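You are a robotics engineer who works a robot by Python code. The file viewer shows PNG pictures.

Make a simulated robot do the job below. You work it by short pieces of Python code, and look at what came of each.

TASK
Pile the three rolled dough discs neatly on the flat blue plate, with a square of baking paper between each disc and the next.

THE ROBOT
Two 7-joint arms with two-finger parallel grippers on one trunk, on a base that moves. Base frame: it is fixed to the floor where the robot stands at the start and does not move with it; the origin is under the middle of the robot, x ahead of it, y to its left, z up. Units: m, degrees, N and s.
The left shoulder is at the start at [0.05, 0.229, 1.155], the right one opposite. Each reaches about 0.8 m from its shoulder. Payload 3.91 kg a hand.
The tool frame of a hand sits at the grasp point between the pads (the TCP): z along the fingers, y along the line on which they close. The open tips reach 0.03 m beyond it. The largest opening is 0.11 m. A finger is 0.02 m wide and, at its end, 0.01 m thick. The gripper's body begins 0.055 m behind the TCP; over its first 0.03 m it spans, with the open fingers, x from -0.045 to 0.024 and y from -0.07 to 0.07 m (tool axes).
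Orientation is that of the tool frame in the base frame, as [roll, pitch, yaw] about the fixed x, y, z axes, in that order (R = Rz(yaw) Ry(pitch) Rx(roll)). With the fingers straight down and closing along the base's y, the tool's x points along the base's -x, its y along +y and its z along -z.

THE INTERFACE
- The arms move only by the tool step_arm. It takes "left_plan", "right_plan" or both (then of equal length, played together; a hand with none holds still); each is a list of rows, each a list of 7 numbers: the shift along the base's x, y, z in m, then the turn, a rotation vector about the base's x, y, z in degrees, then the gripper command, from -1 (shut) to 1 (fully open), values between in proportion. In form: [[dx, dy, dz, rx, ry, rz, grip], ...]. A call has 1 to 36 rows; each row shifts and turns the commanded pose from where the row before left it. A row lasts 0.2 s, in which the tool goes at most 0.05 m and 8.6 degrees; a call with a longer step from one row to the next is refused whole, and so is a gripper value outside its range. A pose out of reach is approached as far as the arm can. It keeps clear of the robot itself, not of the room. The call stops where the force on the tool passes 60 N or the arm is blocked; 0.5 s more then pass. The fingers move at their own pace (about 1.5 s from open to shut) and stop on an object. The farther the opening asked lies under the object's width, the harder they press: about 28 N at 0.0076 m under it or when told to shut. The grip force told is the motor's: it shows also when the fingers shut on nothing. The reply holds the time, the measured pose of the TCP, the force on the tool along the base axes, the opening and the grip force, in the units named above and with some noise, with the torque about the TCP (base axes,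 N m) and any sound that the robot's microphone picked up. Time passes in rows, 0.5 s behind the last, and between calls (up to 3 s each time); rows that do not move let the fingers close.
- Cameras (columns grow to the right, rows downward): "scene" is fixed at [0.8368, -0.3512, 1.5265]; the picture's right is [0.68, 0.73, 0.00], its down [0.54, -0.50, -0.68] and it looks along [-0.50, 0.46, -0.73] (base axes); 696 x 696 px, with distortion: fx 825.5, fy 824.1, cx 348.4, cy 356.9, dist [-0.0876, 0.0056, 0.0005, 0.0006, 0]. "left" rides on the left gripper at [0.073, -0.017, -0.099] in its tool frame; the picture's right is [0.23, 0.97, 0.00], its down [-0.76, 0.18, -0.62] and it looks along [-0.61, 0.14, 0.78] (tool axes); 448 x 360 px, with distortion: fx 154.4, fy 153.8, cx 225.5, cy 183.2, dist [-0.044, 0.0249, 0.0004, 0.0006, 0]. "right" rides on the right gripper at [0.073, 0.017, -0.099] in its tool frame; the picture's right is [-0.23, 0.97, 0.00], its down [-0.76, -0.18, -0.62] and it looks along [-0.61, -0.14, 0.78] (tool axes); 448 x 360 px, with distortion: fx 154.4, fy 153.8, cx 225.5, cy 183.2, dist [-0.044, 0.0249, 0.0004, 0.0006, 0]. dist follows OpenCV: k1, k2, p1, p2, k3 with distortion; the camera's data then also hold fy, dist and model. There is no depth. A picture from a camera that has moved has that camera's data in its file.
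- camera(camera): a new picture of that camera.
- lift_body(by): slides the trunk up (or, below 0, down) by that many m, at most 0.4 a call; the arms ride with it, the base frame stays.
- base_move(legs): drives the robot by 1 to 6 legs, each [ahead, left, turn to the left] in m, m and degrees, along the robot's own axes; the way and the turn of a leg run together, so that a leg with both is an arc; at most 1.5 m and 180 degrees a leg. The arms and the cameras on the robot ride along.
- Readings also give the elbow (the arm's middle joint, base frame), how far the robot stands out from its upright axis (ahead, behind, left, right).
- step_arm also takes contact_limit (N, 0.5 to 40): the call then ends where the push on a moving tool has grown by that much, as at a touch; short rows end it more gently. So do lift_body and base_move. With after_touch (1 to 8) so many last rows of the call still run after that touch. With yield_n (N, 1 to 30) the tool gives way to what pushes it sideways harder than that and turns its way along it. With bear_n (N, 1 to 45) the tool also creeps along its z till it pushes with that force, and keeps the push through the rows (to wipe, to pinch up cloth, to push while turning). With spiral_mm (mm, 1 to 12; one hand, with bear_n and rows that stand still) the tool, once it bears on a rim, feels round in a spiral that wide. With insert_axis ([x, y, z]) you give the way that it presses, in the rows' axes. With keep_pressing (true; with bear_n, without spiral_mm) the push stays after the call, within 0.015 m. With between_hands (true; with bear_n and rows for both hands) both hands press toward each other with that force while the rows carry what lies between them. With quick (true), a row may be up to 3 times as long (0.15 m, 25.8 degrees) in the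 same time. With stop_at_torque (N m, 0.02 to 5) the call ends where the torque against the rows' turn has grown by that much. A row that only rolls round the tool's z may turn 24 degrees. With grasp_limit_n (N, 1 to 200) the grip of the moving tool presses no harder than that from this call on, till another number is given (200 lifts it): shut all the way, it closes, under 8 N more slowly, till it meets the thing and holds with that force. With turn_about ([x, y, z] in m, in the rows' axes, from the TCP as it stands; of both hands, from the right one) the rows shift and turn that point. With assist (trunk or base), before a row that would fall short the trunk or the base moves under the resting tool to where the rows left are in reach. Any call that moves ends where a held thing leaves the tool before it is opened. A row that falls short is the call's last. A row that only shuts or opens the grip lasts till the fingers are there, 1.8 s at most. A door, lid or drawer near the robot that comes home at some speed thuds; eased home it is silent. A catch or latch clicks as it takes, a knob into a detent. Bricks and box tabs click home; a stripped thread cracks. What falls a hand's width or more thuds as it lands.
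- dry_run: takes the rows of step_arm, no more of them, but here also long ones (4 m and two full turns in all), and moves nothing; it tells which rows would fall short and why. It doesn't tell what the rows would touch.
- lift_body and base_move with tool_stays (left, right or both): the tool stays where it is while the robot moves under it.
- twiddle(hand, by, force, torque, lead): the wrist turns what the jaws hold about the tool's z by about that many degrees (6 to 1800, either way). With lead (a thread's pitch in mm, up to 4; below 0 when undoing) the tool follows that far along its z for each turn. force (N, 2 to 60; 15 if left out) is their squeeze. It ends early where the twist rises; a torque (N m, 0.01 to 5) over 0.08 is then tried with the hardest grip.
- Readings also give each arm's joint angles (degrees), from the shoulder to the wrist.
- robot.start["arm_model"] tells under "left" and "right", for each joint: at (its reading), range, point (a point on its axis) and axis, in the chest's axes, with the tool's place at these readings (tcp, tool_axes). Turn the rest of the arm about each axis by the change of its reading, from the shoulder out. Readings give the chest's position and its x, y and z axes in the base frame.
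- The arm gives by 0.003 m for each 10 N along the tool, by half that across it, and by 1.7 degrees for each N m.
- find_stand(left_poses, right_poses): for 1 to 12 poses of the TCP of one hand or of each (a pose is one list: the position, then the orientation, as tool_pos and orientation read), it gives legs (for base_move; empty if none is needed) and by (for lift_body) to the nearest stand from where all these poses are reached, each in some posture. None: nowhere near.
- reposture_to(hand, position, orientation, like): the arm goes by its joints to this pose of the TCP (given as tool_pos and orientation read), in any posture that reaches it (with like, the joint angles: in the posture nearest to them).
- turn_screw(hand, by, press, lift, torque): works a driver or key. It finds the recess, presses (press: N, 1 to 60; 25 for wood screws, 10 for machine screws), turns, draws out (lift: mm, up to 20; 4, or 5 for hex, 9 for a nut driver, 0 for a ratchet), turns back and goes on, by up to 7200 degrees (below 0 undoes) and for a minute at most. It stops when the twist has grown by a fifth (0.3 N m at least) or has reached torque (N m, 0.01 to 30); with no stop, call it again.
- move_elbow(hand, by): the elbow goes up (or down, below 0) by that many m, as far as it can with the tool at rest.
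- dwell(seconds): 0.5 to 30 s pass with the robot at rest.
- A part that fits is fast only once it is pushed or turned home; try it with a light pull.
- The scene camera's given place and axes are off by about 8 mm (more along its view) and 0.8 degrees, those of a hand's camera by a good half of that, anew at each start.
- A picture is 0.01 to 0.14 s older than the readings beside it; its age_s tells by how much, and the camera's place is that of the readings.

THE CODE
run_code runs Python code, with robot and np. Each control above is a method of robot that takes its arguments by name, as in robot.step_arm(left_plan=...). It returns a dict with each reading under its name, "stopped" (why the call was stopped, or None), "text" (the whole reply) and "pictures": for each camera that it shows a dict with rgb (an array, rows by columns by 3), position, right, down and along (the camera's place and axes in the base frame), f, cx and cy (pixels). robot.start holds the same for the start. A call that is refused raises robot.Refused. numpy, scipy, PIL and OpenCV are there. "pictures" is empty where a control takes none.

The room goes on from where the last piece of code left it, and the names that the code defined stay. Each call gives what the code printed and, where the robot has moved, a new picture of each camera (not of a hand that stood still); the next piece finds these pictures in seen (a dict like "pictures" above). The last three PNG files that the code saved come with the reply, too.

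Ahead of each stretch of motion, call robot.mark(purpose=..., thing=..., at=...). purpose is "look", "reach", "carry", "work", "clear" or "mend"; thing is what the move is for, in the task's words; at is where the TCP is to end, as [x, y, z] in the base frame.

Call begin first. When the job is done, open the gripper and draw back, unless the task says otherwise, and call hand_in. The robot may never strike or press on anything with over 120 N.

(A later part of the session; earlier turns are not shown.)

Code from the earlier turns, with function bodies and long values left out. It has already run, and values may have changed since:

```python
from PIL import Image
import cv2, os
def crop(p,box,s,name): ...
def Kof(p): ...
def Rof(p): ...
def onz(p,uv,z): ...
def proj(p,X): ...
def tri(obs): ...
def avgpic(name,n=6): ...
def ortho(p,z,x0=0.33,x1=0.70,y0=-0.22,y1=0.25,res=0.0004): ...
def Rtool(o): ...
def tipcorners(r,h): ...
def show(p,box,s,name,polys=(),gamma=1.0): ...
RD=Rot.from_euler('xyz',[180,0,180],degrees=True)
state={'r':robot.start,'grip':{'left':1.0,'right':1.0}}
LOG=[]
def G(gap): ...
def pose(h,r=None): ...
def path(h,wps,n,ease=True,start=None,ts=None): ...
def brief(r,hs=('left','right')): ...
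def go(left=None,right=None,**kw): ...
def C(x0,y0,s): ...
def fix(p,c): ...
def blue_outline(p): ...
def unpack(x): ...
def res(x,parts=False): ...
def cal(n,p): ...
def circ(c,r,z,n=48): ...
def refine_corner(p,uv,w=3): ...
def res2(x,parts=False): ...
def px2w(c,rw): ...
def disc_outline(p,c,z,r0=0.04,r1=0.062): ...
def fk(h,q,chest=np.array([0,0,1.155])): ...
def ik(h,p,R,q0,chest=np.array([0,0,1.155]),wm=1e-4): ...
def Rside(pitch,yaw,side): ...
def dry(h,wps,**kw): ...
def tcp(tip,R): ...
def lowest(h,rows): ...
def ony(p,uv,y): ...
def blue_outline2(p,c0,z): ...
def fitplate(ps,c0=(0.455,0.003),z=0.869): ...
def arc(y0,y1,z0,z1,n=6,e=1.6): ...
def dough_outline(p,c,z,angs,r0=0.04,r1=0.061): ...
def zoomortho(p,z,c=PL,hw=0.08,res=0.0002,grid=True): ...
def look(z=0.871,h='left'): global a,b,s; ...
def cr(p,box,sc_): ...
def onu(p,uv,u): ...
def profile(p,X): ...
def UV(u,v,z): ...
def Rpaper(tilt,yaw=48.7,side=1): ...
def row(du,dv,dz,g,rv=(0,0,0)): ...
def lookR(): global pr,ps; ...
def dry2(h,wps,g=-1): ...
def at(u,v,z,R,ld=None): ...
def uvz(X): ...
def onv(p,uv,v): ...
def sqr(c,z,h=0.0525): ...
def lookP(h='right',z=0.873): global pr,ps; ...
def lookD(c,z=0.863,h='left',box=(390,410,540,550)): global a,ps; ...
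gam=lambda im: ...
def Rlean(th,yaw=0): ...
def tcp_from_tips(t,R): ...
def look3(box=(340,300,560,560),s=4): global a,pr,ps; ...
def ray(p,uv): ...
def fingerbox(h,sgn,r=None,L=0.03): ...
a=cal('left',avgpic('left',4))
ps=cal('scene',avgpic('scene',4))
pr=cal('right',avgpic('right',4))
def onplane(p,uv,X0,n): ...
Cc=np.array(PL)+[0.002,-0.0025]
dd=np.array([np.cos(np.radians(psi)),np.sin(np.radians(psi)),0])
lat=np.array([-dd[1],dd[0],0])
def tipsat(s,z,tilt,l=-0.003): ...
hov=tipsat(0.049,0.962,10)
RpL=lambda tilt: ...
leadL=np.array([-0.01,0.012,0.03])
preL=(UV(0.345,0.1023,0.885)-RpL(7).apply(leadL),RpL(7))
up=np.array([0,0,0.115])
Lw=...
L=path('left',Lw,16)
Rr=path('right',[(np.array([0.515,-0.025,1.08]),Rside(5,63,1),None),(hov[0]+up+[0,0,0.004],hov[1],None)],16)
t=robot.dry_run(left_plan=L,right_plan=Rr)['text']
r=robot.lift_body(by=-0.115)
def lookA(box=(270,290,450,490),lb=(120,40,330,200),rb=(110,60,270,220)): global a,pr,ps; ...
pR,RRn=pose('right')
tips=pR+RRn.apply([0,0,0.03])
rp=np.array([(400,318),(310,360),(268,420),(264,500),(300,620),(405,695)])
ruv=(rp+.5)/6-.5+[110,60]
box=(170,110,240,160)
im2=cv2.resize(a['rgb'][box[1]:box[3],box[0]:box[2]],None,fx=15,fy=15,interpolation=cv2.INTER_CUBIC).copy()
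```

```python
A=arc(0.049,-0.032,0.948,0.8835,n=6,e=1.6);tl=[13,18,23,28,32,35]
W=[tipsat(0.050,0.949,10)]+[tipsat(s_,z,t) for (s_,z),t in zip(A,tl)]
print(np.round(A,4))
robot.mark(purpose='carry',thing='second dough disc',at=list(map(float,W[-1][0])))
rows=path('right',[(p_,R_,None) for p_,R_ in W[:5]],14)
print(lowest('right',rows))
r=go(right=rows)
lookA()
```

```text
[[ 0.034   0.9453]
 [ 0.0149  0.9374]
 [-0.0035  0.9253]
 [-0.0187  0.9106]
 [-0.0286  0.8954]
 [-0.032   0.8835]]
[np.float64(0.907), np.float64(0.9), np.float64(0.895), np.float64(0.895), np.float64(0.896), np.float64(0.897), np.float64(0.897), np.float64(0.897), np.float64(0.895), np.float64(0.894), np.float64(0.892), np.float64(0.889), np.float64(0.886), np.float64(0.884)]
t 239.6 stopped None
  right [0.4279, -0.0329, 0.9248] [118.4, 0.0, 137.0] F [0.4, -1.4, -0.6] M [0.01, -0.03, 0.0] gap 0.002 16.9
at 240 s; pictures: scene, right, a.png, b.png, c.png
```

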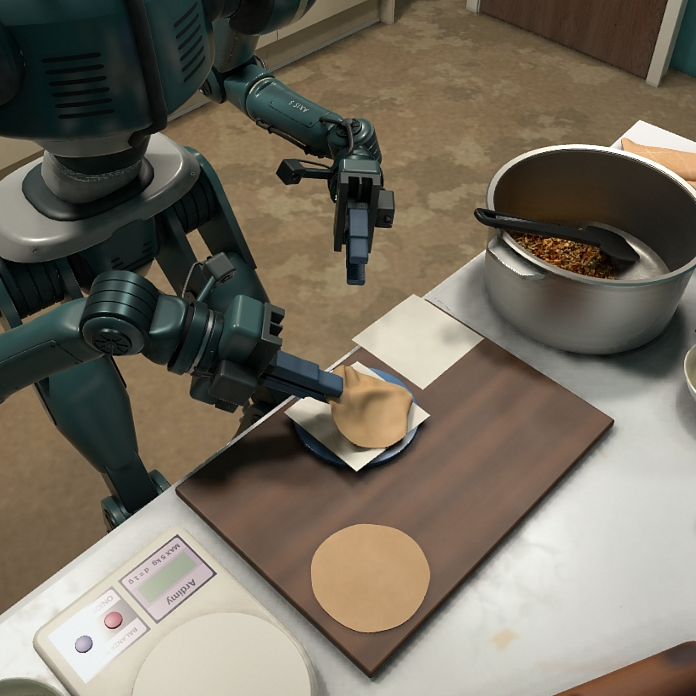

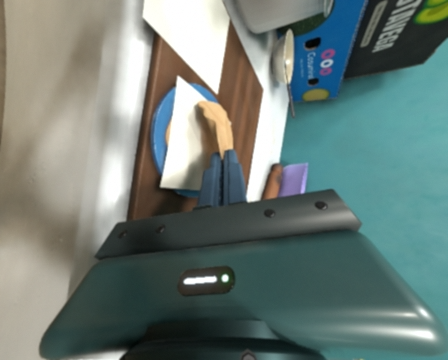

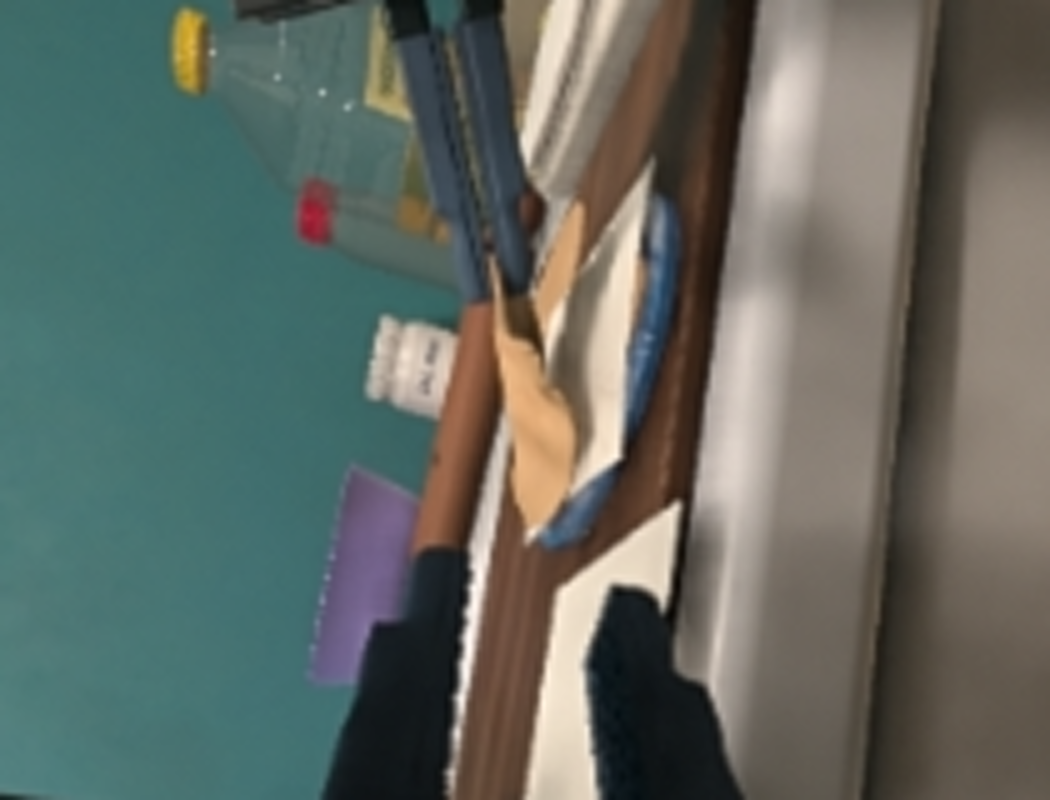

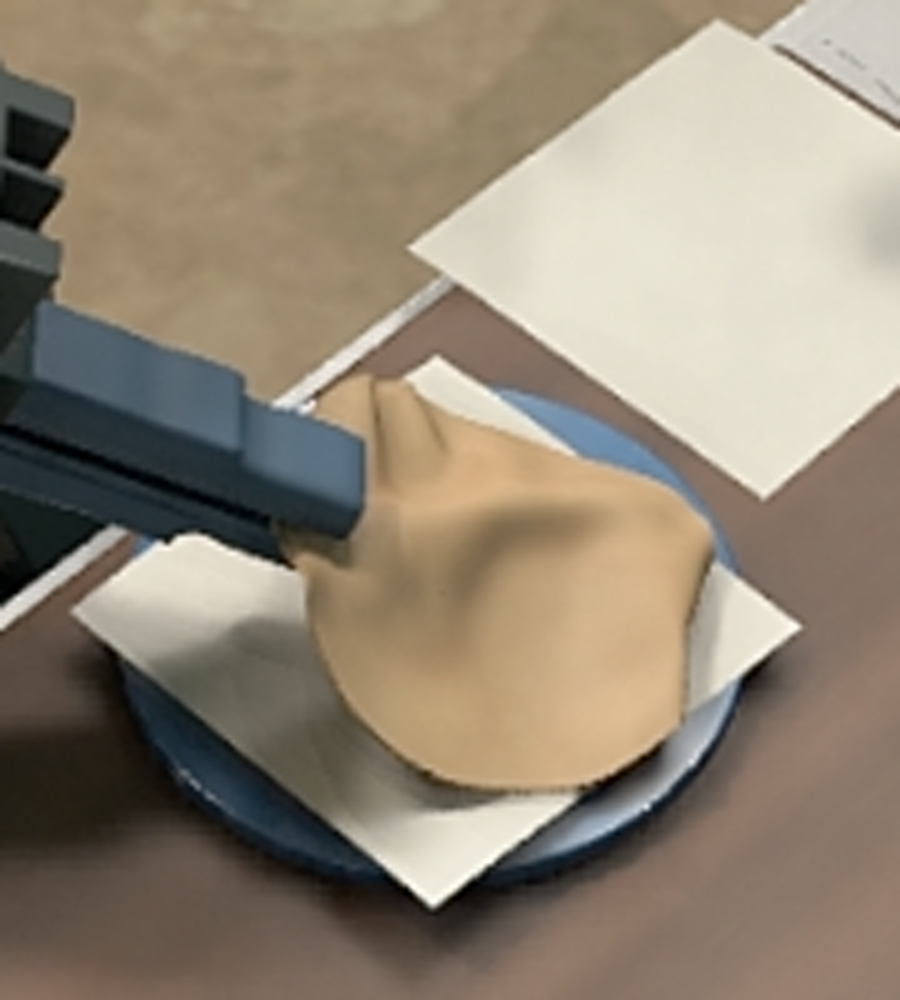

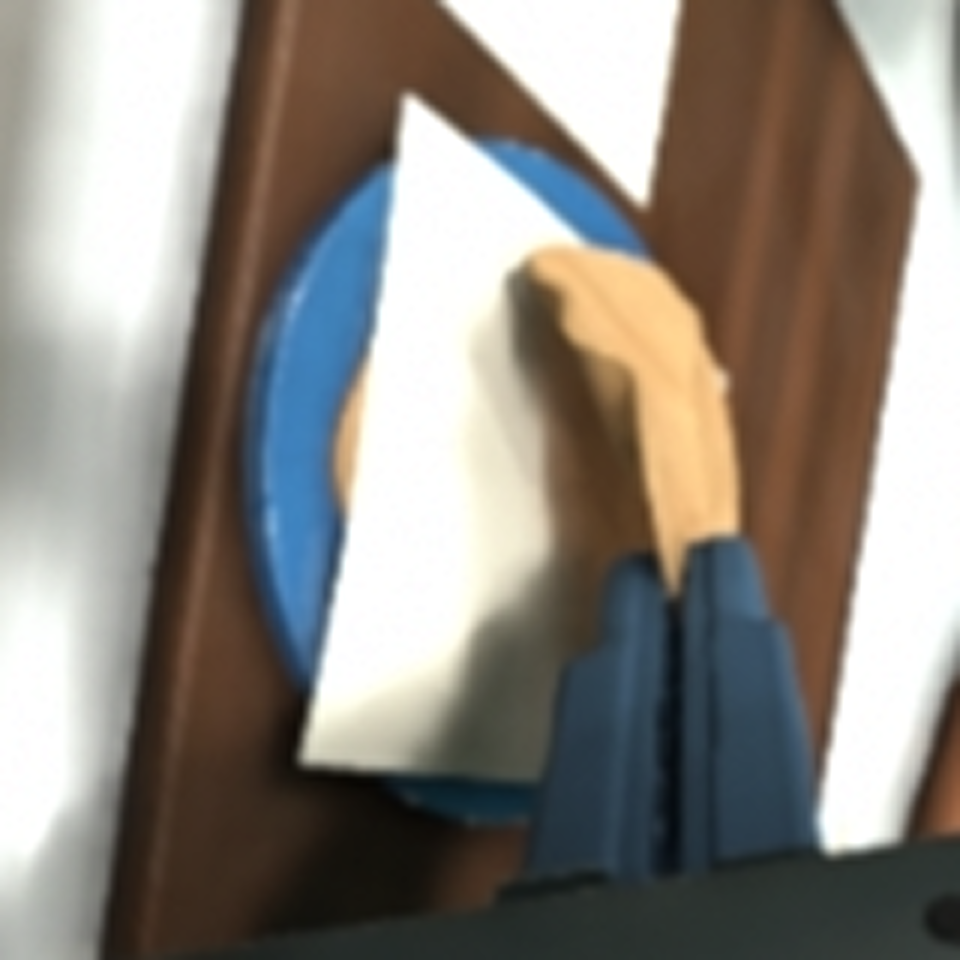

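```python
Image.fromarray(np.hstack([zoomortho(ps,0.875,Cc),zoomortho(pr,0.875,Cc)])).save('a.png')
```

```text
at 240 s; pictures: a.png
```

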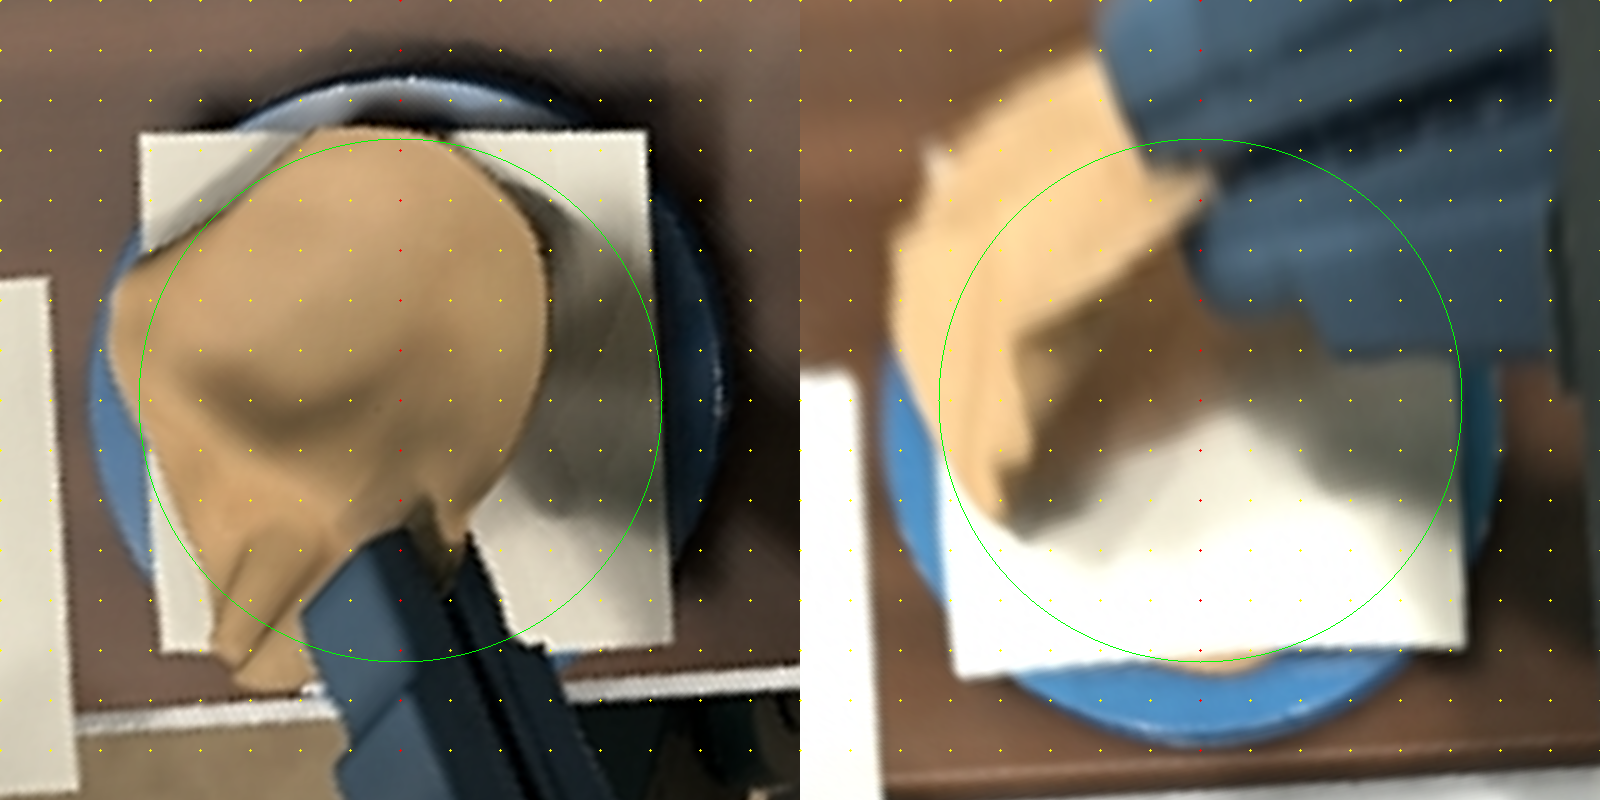

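```python
rows=path('right',[(p_,R_,None) for p_,R_ in [tipsat(-0.029,0.8965,32),tipsat(-0.033,0.8845,35)]],6)
print(lowest('right',rows))
r=go(right=rows,contact_limit=3)
lookA()
Image.fromarray(np.hstack([zoomortho(ps,0.875,Cc),zoomortho(pr,0.875,Cc)])).save('c.png')
pR,RRn=pose('right');tips=pR+RRn.apply([0,0,0.03]);print('tips s,l,z',(tips-np.r_[Cc,0])@dd,(tips-np.r_[Cc,0])@lat,tips[2])
```

```text
[np.float64(0.882), np.float64(0.877), np.float64(0.872), np.float64(0.867), np.float64(0.862), np.float64(0.86)]
t 241.3 stopped None
  right [0.418, -0.0424, 0.8991] [124.5, 0.1, 137.0] F [-0.4, -0.4, -0.3] M [0.02, -0.02, -0.03] gap 0.002 17.0
tips s,l,z -0.03357137886882109 -0.0018854028107252957 0.8821078387728294
at 241 s; pictures: scene, right, a.png, b.png, c.png
```

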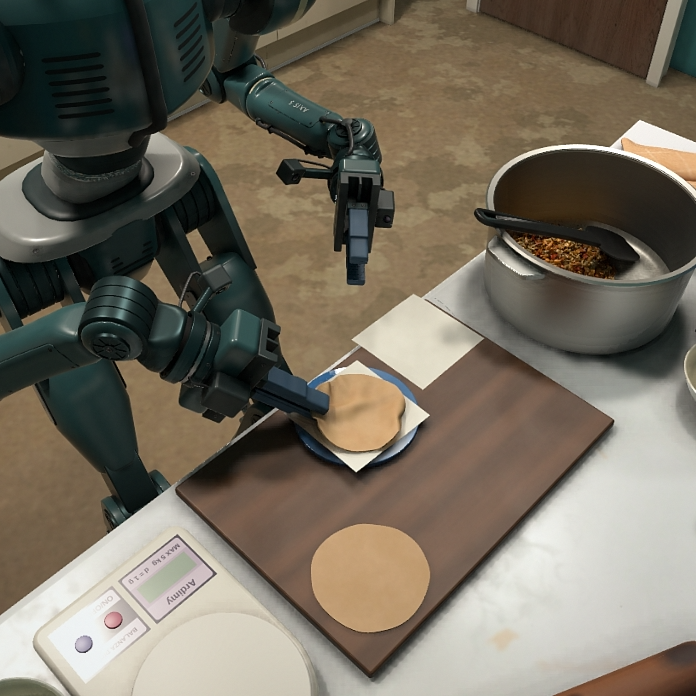

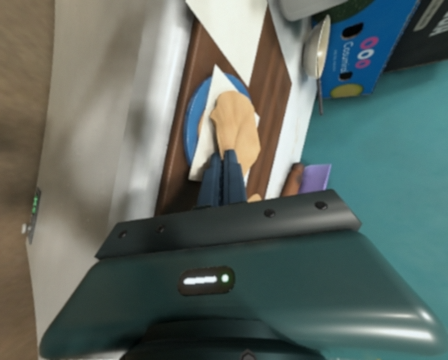

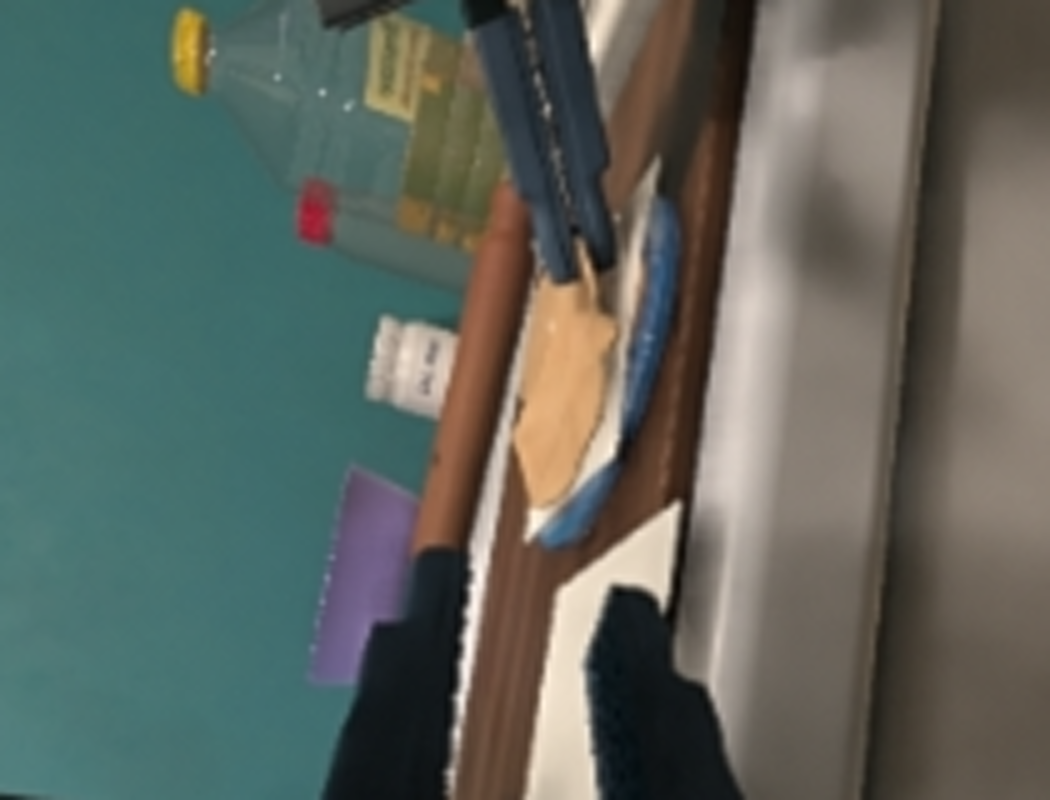

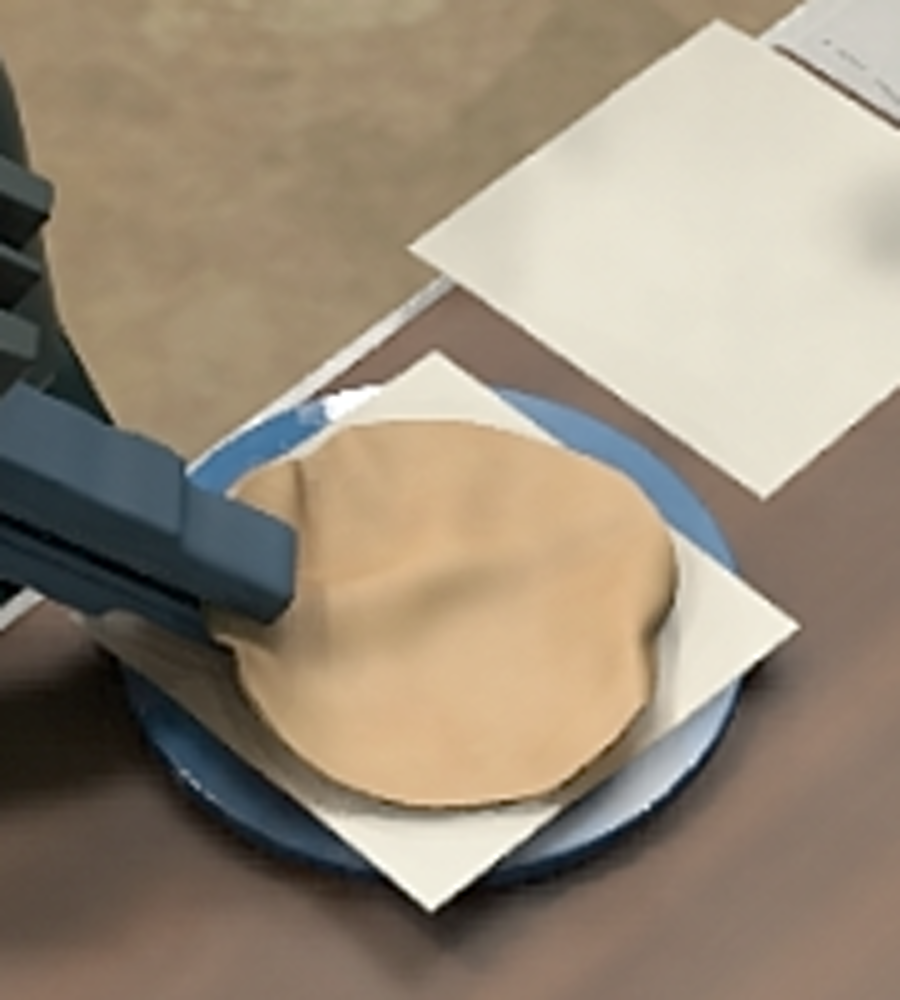

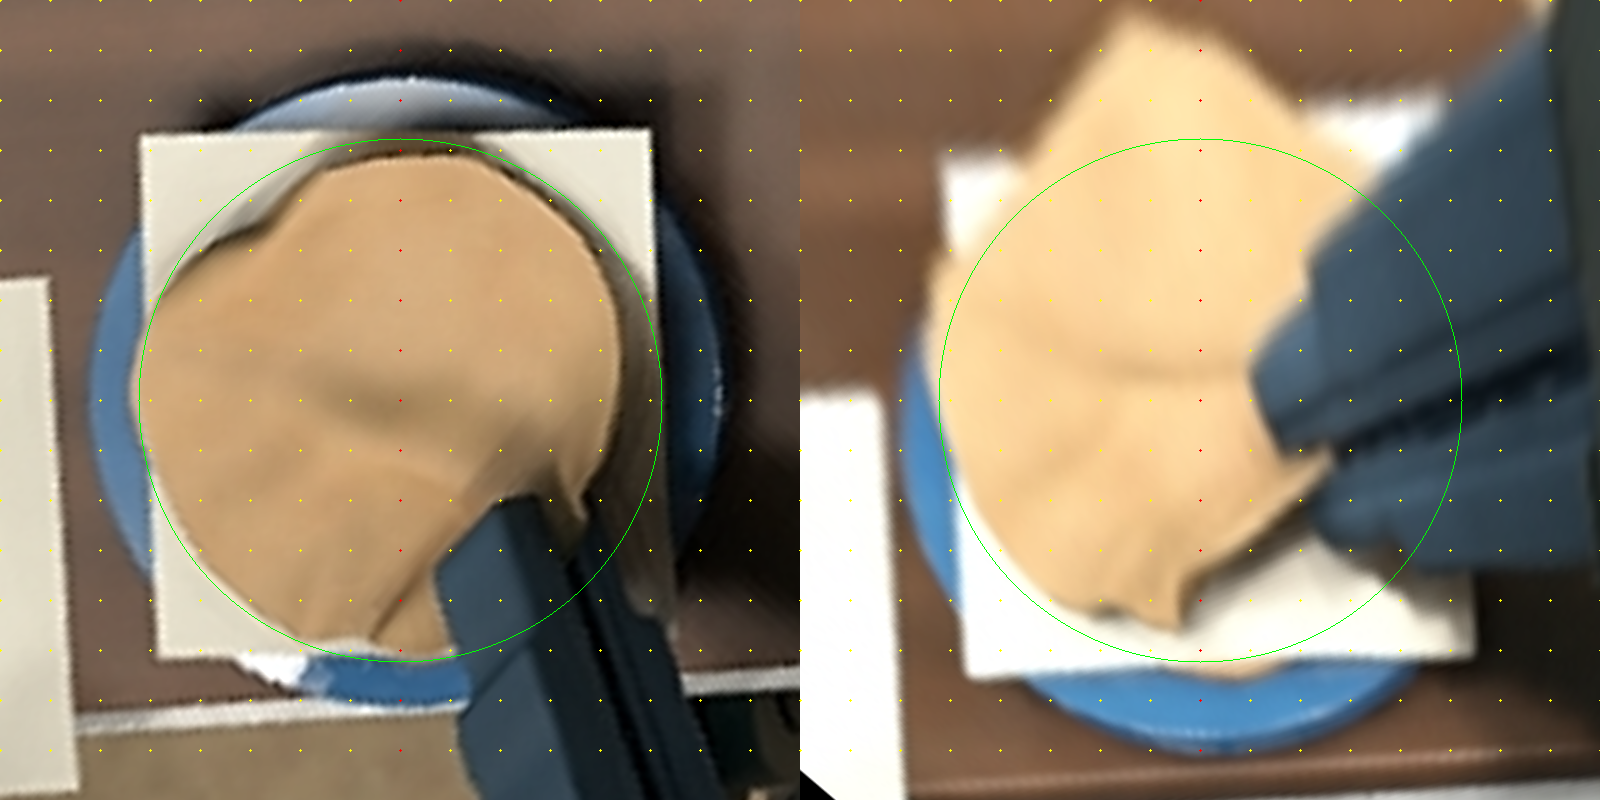

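```python
yt=RRn.apply([0,1,0]);print(yt)
g7=G(0.008)
robot.mark(purpose='clear',thing='second dough disc',at=list(map(float,pR-0.035*dd+[0,0,0.006])))
rows=[list(map(float,np.r_[0.002*yt,0,0,0,-1])),list(map(float,np.r_[0.002*yt,0,0,0,g7])),[0,0,0,0,0,0,g7],[0,0,0,0,0,0,g7]]+[list(map(float,np.r_[-0.003*dd+[0,0,0.0002],0,0,0,g7]))]*4
r=go(right=rows,grasp_limit_n=200)
lookA()
Image.fromarray(np.hstack([zoomortho(ps,0.875,Cc),zoomortho(pr,0.875,Cc)])).save('c.png')
pR,RRn=pose('right');tips=pR+RRn.apply([0,0,0.03]);print('tips s,l,z',(tips-np.r_[Cc,0])@dd,(tips-np.r_[Cc,0])@lat,tips[2])
```

```text
[0.3852 0.4152 0.8241]
t 243.1 stopped None
  right [0.413, -0.0499, 0.9033] [124.8, 0.1, 137.0] F [0.5, 0.4, 0.5] M [0.0, 0.01, -0.05] gap 0.0077 0.0
tips s,l,z -0.04255583281592671 -0.0033438475342948567 0.8861786190468546
at 243 s; pictures: scene, right, a.png, b.png, c.png
```

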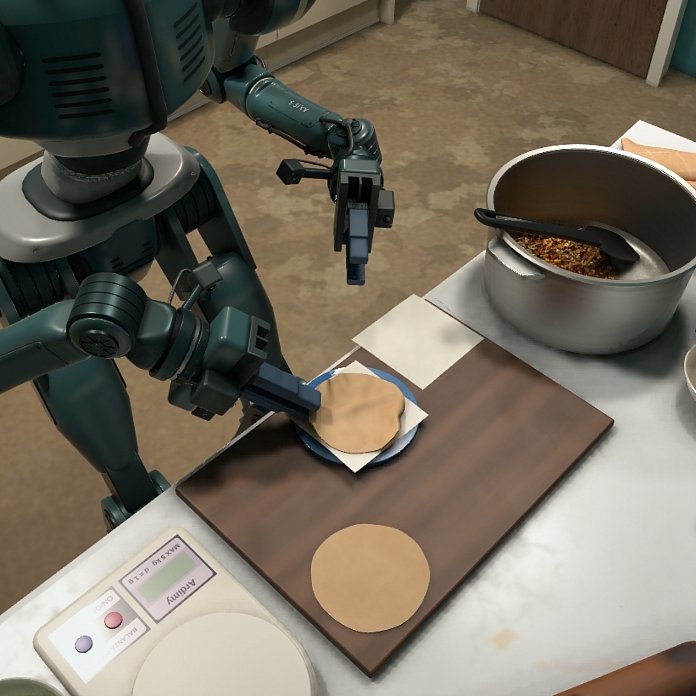

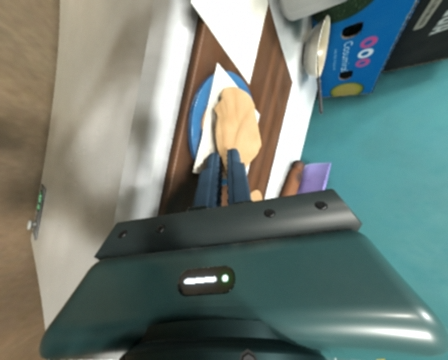

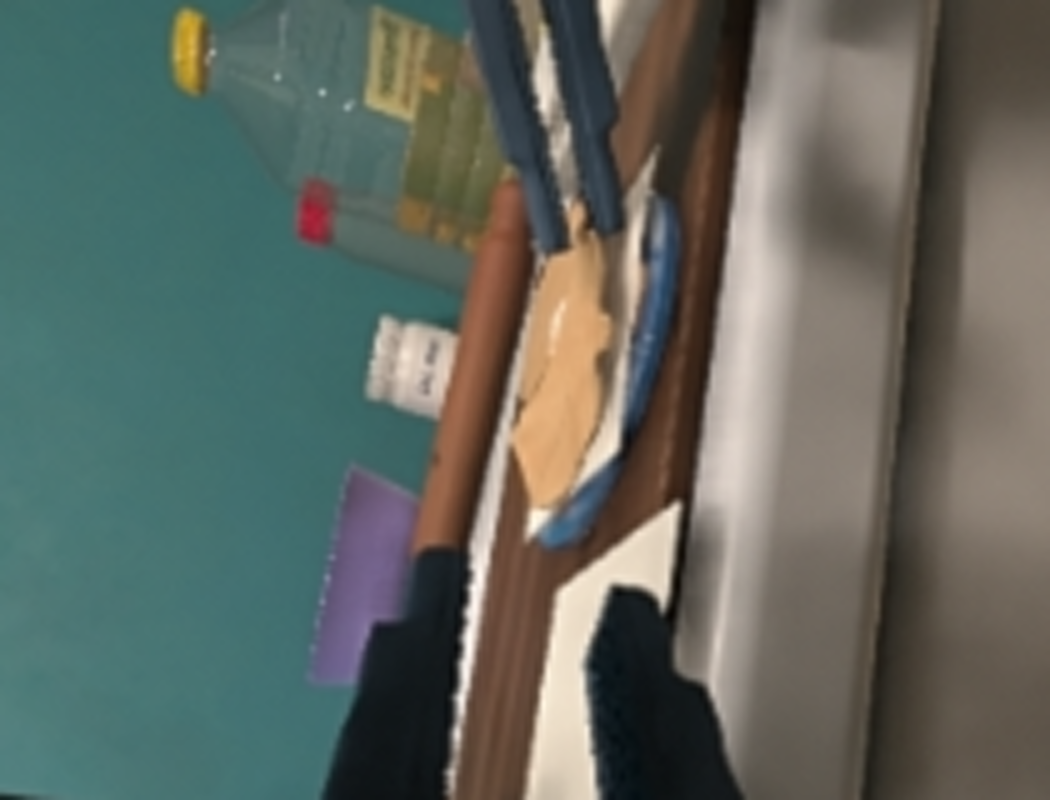

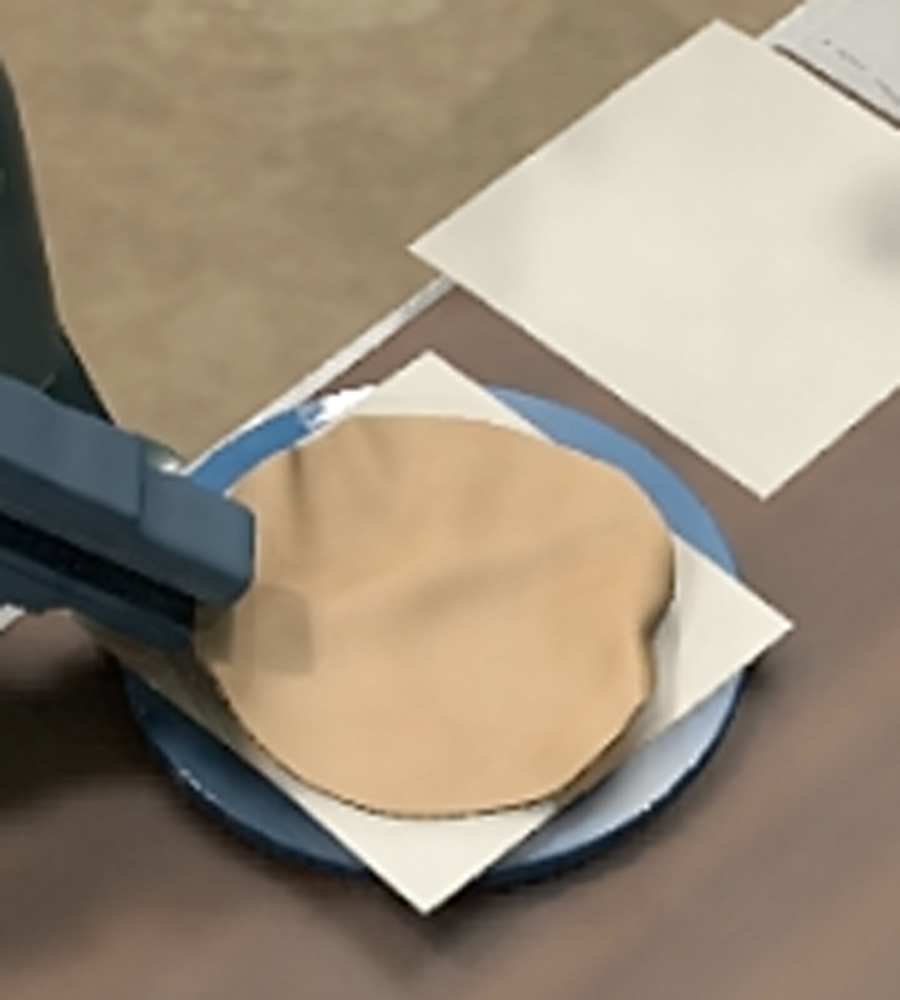

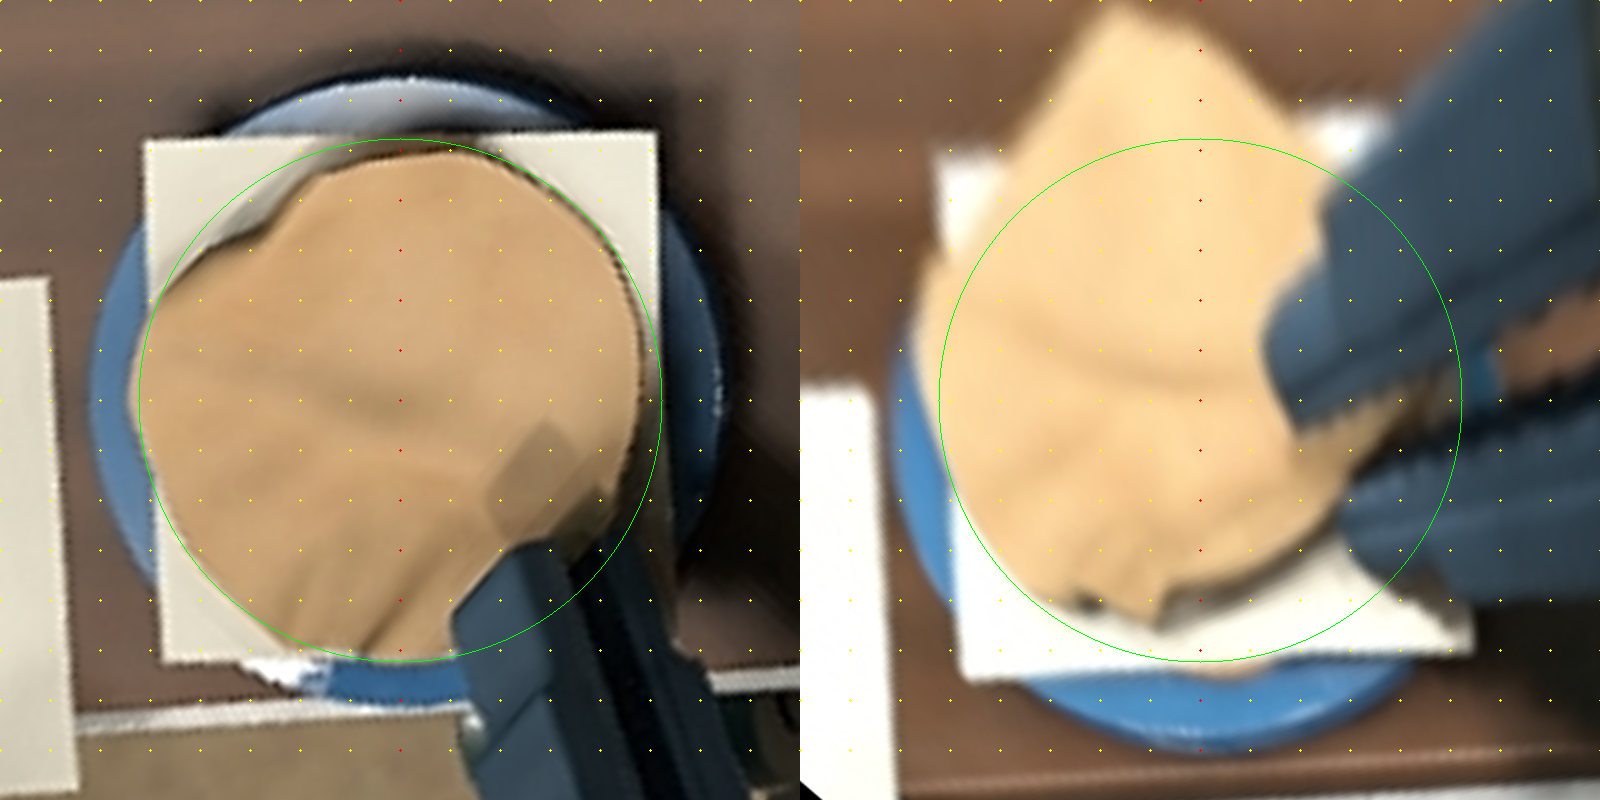

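```python
p1,R1=tipsat(-0.064,0.8895,36);p2=tcp_from_tips(np.r_[Cc,0.915]-0.072*dd,Rside(52,52,1))
hovP=np.array([Cc[0]+0.012,Cc[1]-0.01,0.945])
robot.mark(purpose='reach',thing='second dough disc',at=list(map(float,hovP)))
rows=path('right',[(p1,R1,None),(p2,Rside(52,52,1),None),(hovP,RD,G(0.004))],18,ts=[0.22,0.5,1])
print(max(np.linalg.norm(w[3:6]) for w in rows),robot.dry_run(right_plan=rows)['text'])
r=go(right=rows)
lookA(rb=(130,60,330,220))
Image.fromarray(np.hstack([zoomortho(ps,0.875,Cc),zoomortho(pr,0.875,Cc)])).save('c.png')
show(a,(205,70,265,160),12,'a.png',[],1.0)
```

```text
8.079422504216971 every row is in reach
t 247.2 stopped None
  right [0.4676, -0.0079, 0.9468] [179.9, 0.0, 180.0] F [-0.8, 0.7, 0.0] M [0.04, 0.03, -0.03] gap 0.0053 0.0
at 247 s; pictures: scene, right, b.png, c.png, a.png
```

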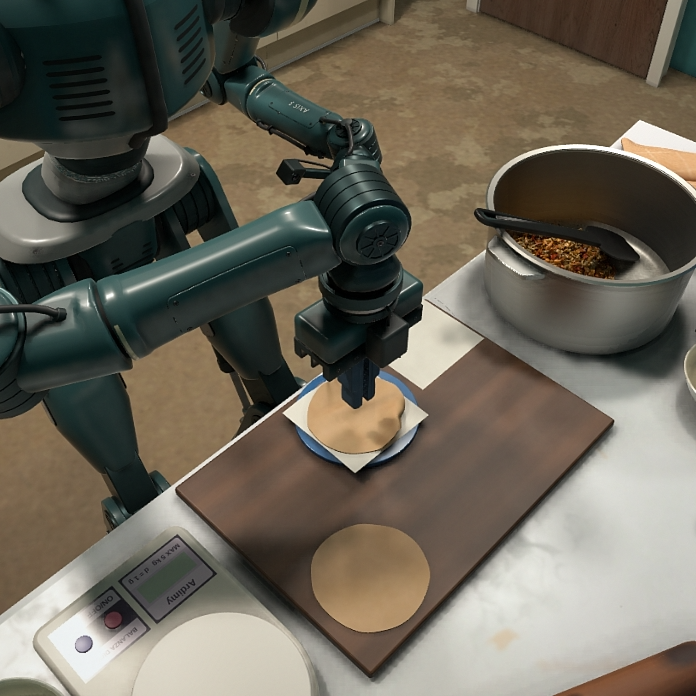

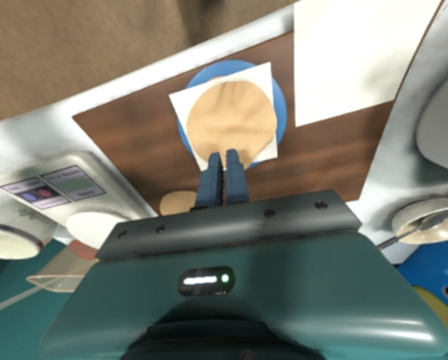

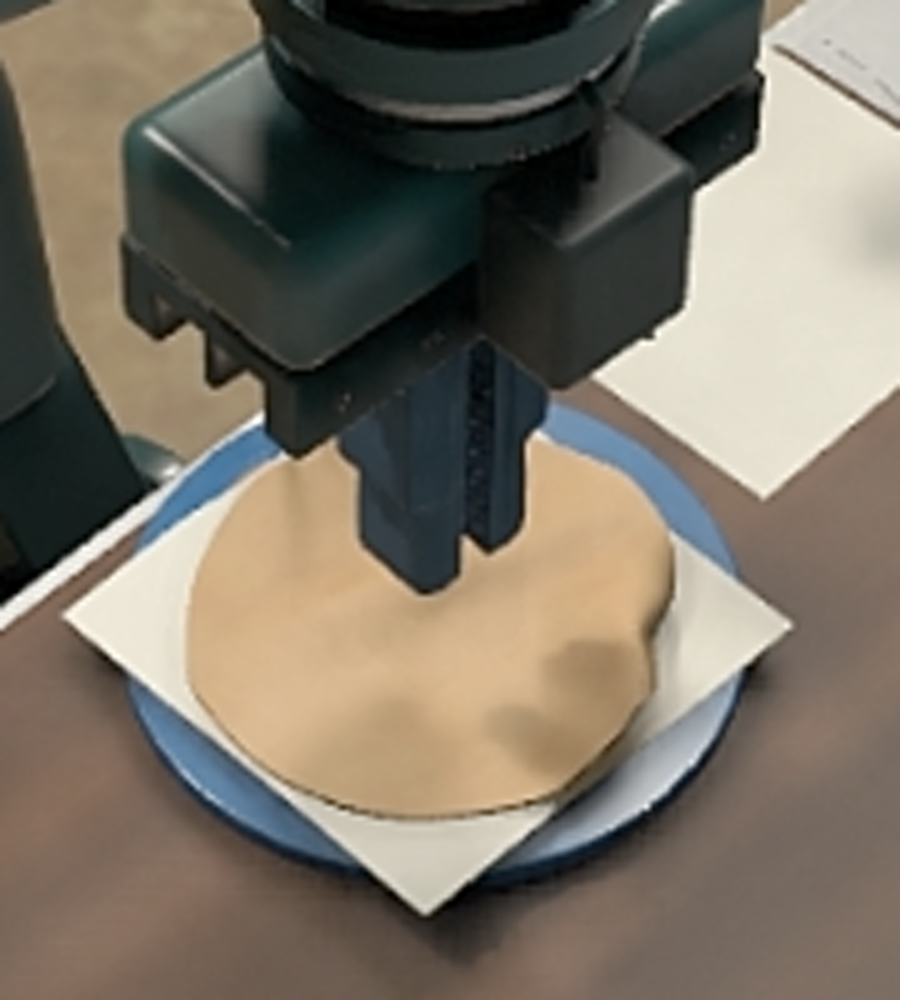

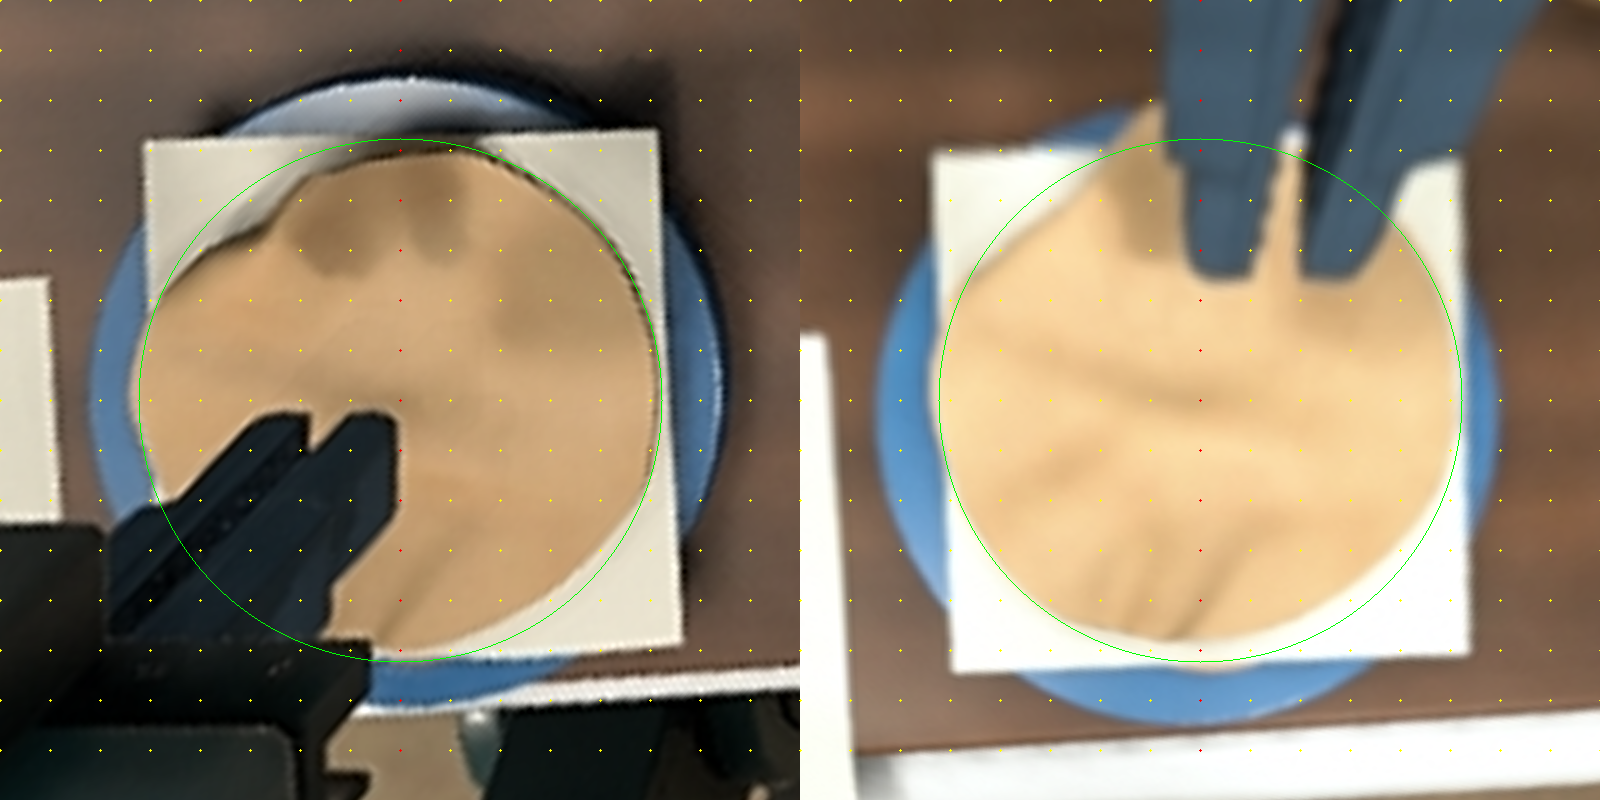

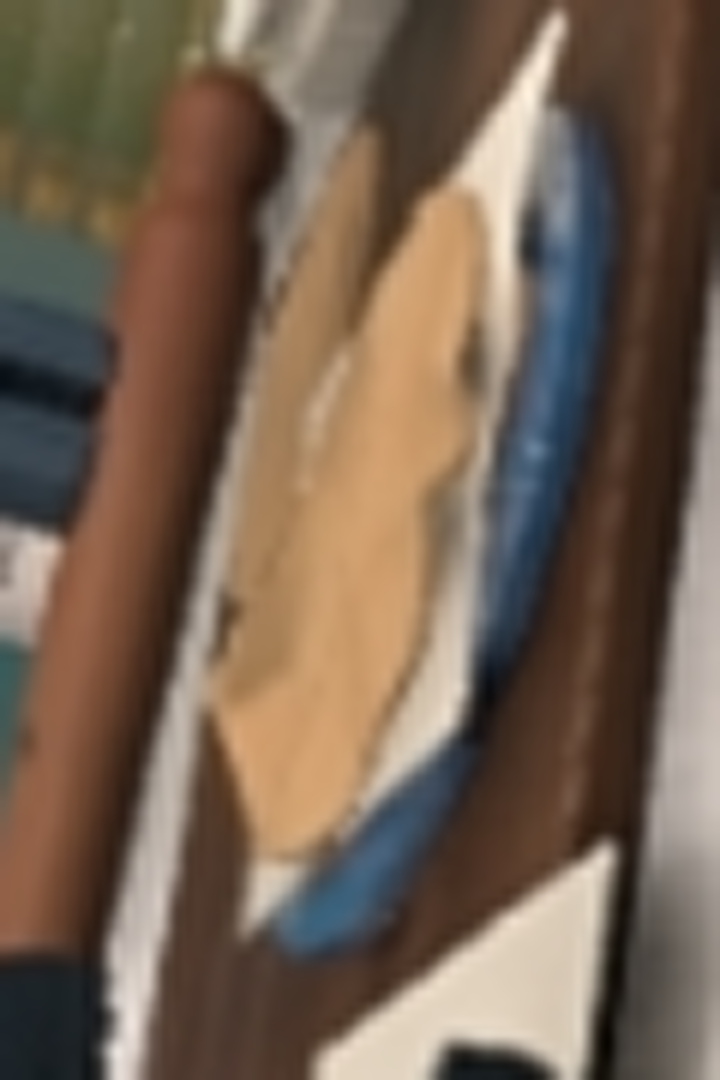

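```python
gp=G(0.008)
P1=np.r_[Cc+[0.037,0.010],0.9075]
robot.mark(purpose='work',thing='second dough disc',at=list(map(float,P1-[0,0,0.002])))
rows=path('right',[(P1+[-0.002,0,0.016],RD,gp),(P1,RD,gp)],9)
r=go(right=rows)
r=go(right=[[0,0,-0.0003,0,0,0,gp]]*16,contact_limit=1.3)
rr=robot.dwell(seconds=1.0);state['r']=rr;print(rr['right_mean force'],rr['right_tool_pos'])
lookA(rb=(130,60,330,220))
Image.fromarray(np.hstack([zoomortho(ps,0.875,Cc),zoomortho(pr,0.875,Cc)])).save('c.png')
show(a,(205,70,265,160),12,'a.png',[],1.0)
```

```text
t 249.2 stopped None
  right [0.4949, 0.0121, 0.9068] [-180.0, -0.1, 179.9] F [0.3, -0.4, -0.1] M [-0.02, -0.01, 0.03] gap 0.007 0.1
t 252.4 stopped stopped in row 14 (right hand): the force on the tool changed by as much as was asked; the commanded pose now lies on the row's line, as far along as the tool got
  right [0.4938, 0.0121, 0.903] [-180.0, -0.1, 179.9] F [0.1, 1.0, 0.9] M [-0.02, -0.01, -0.03] gap 0.007 0.1
[0.36, 0.06, 0.48] [0.4938, 0.0122, 0.903]
at 253 s; pictures: scene, right, b.png, c.png, a.png
```

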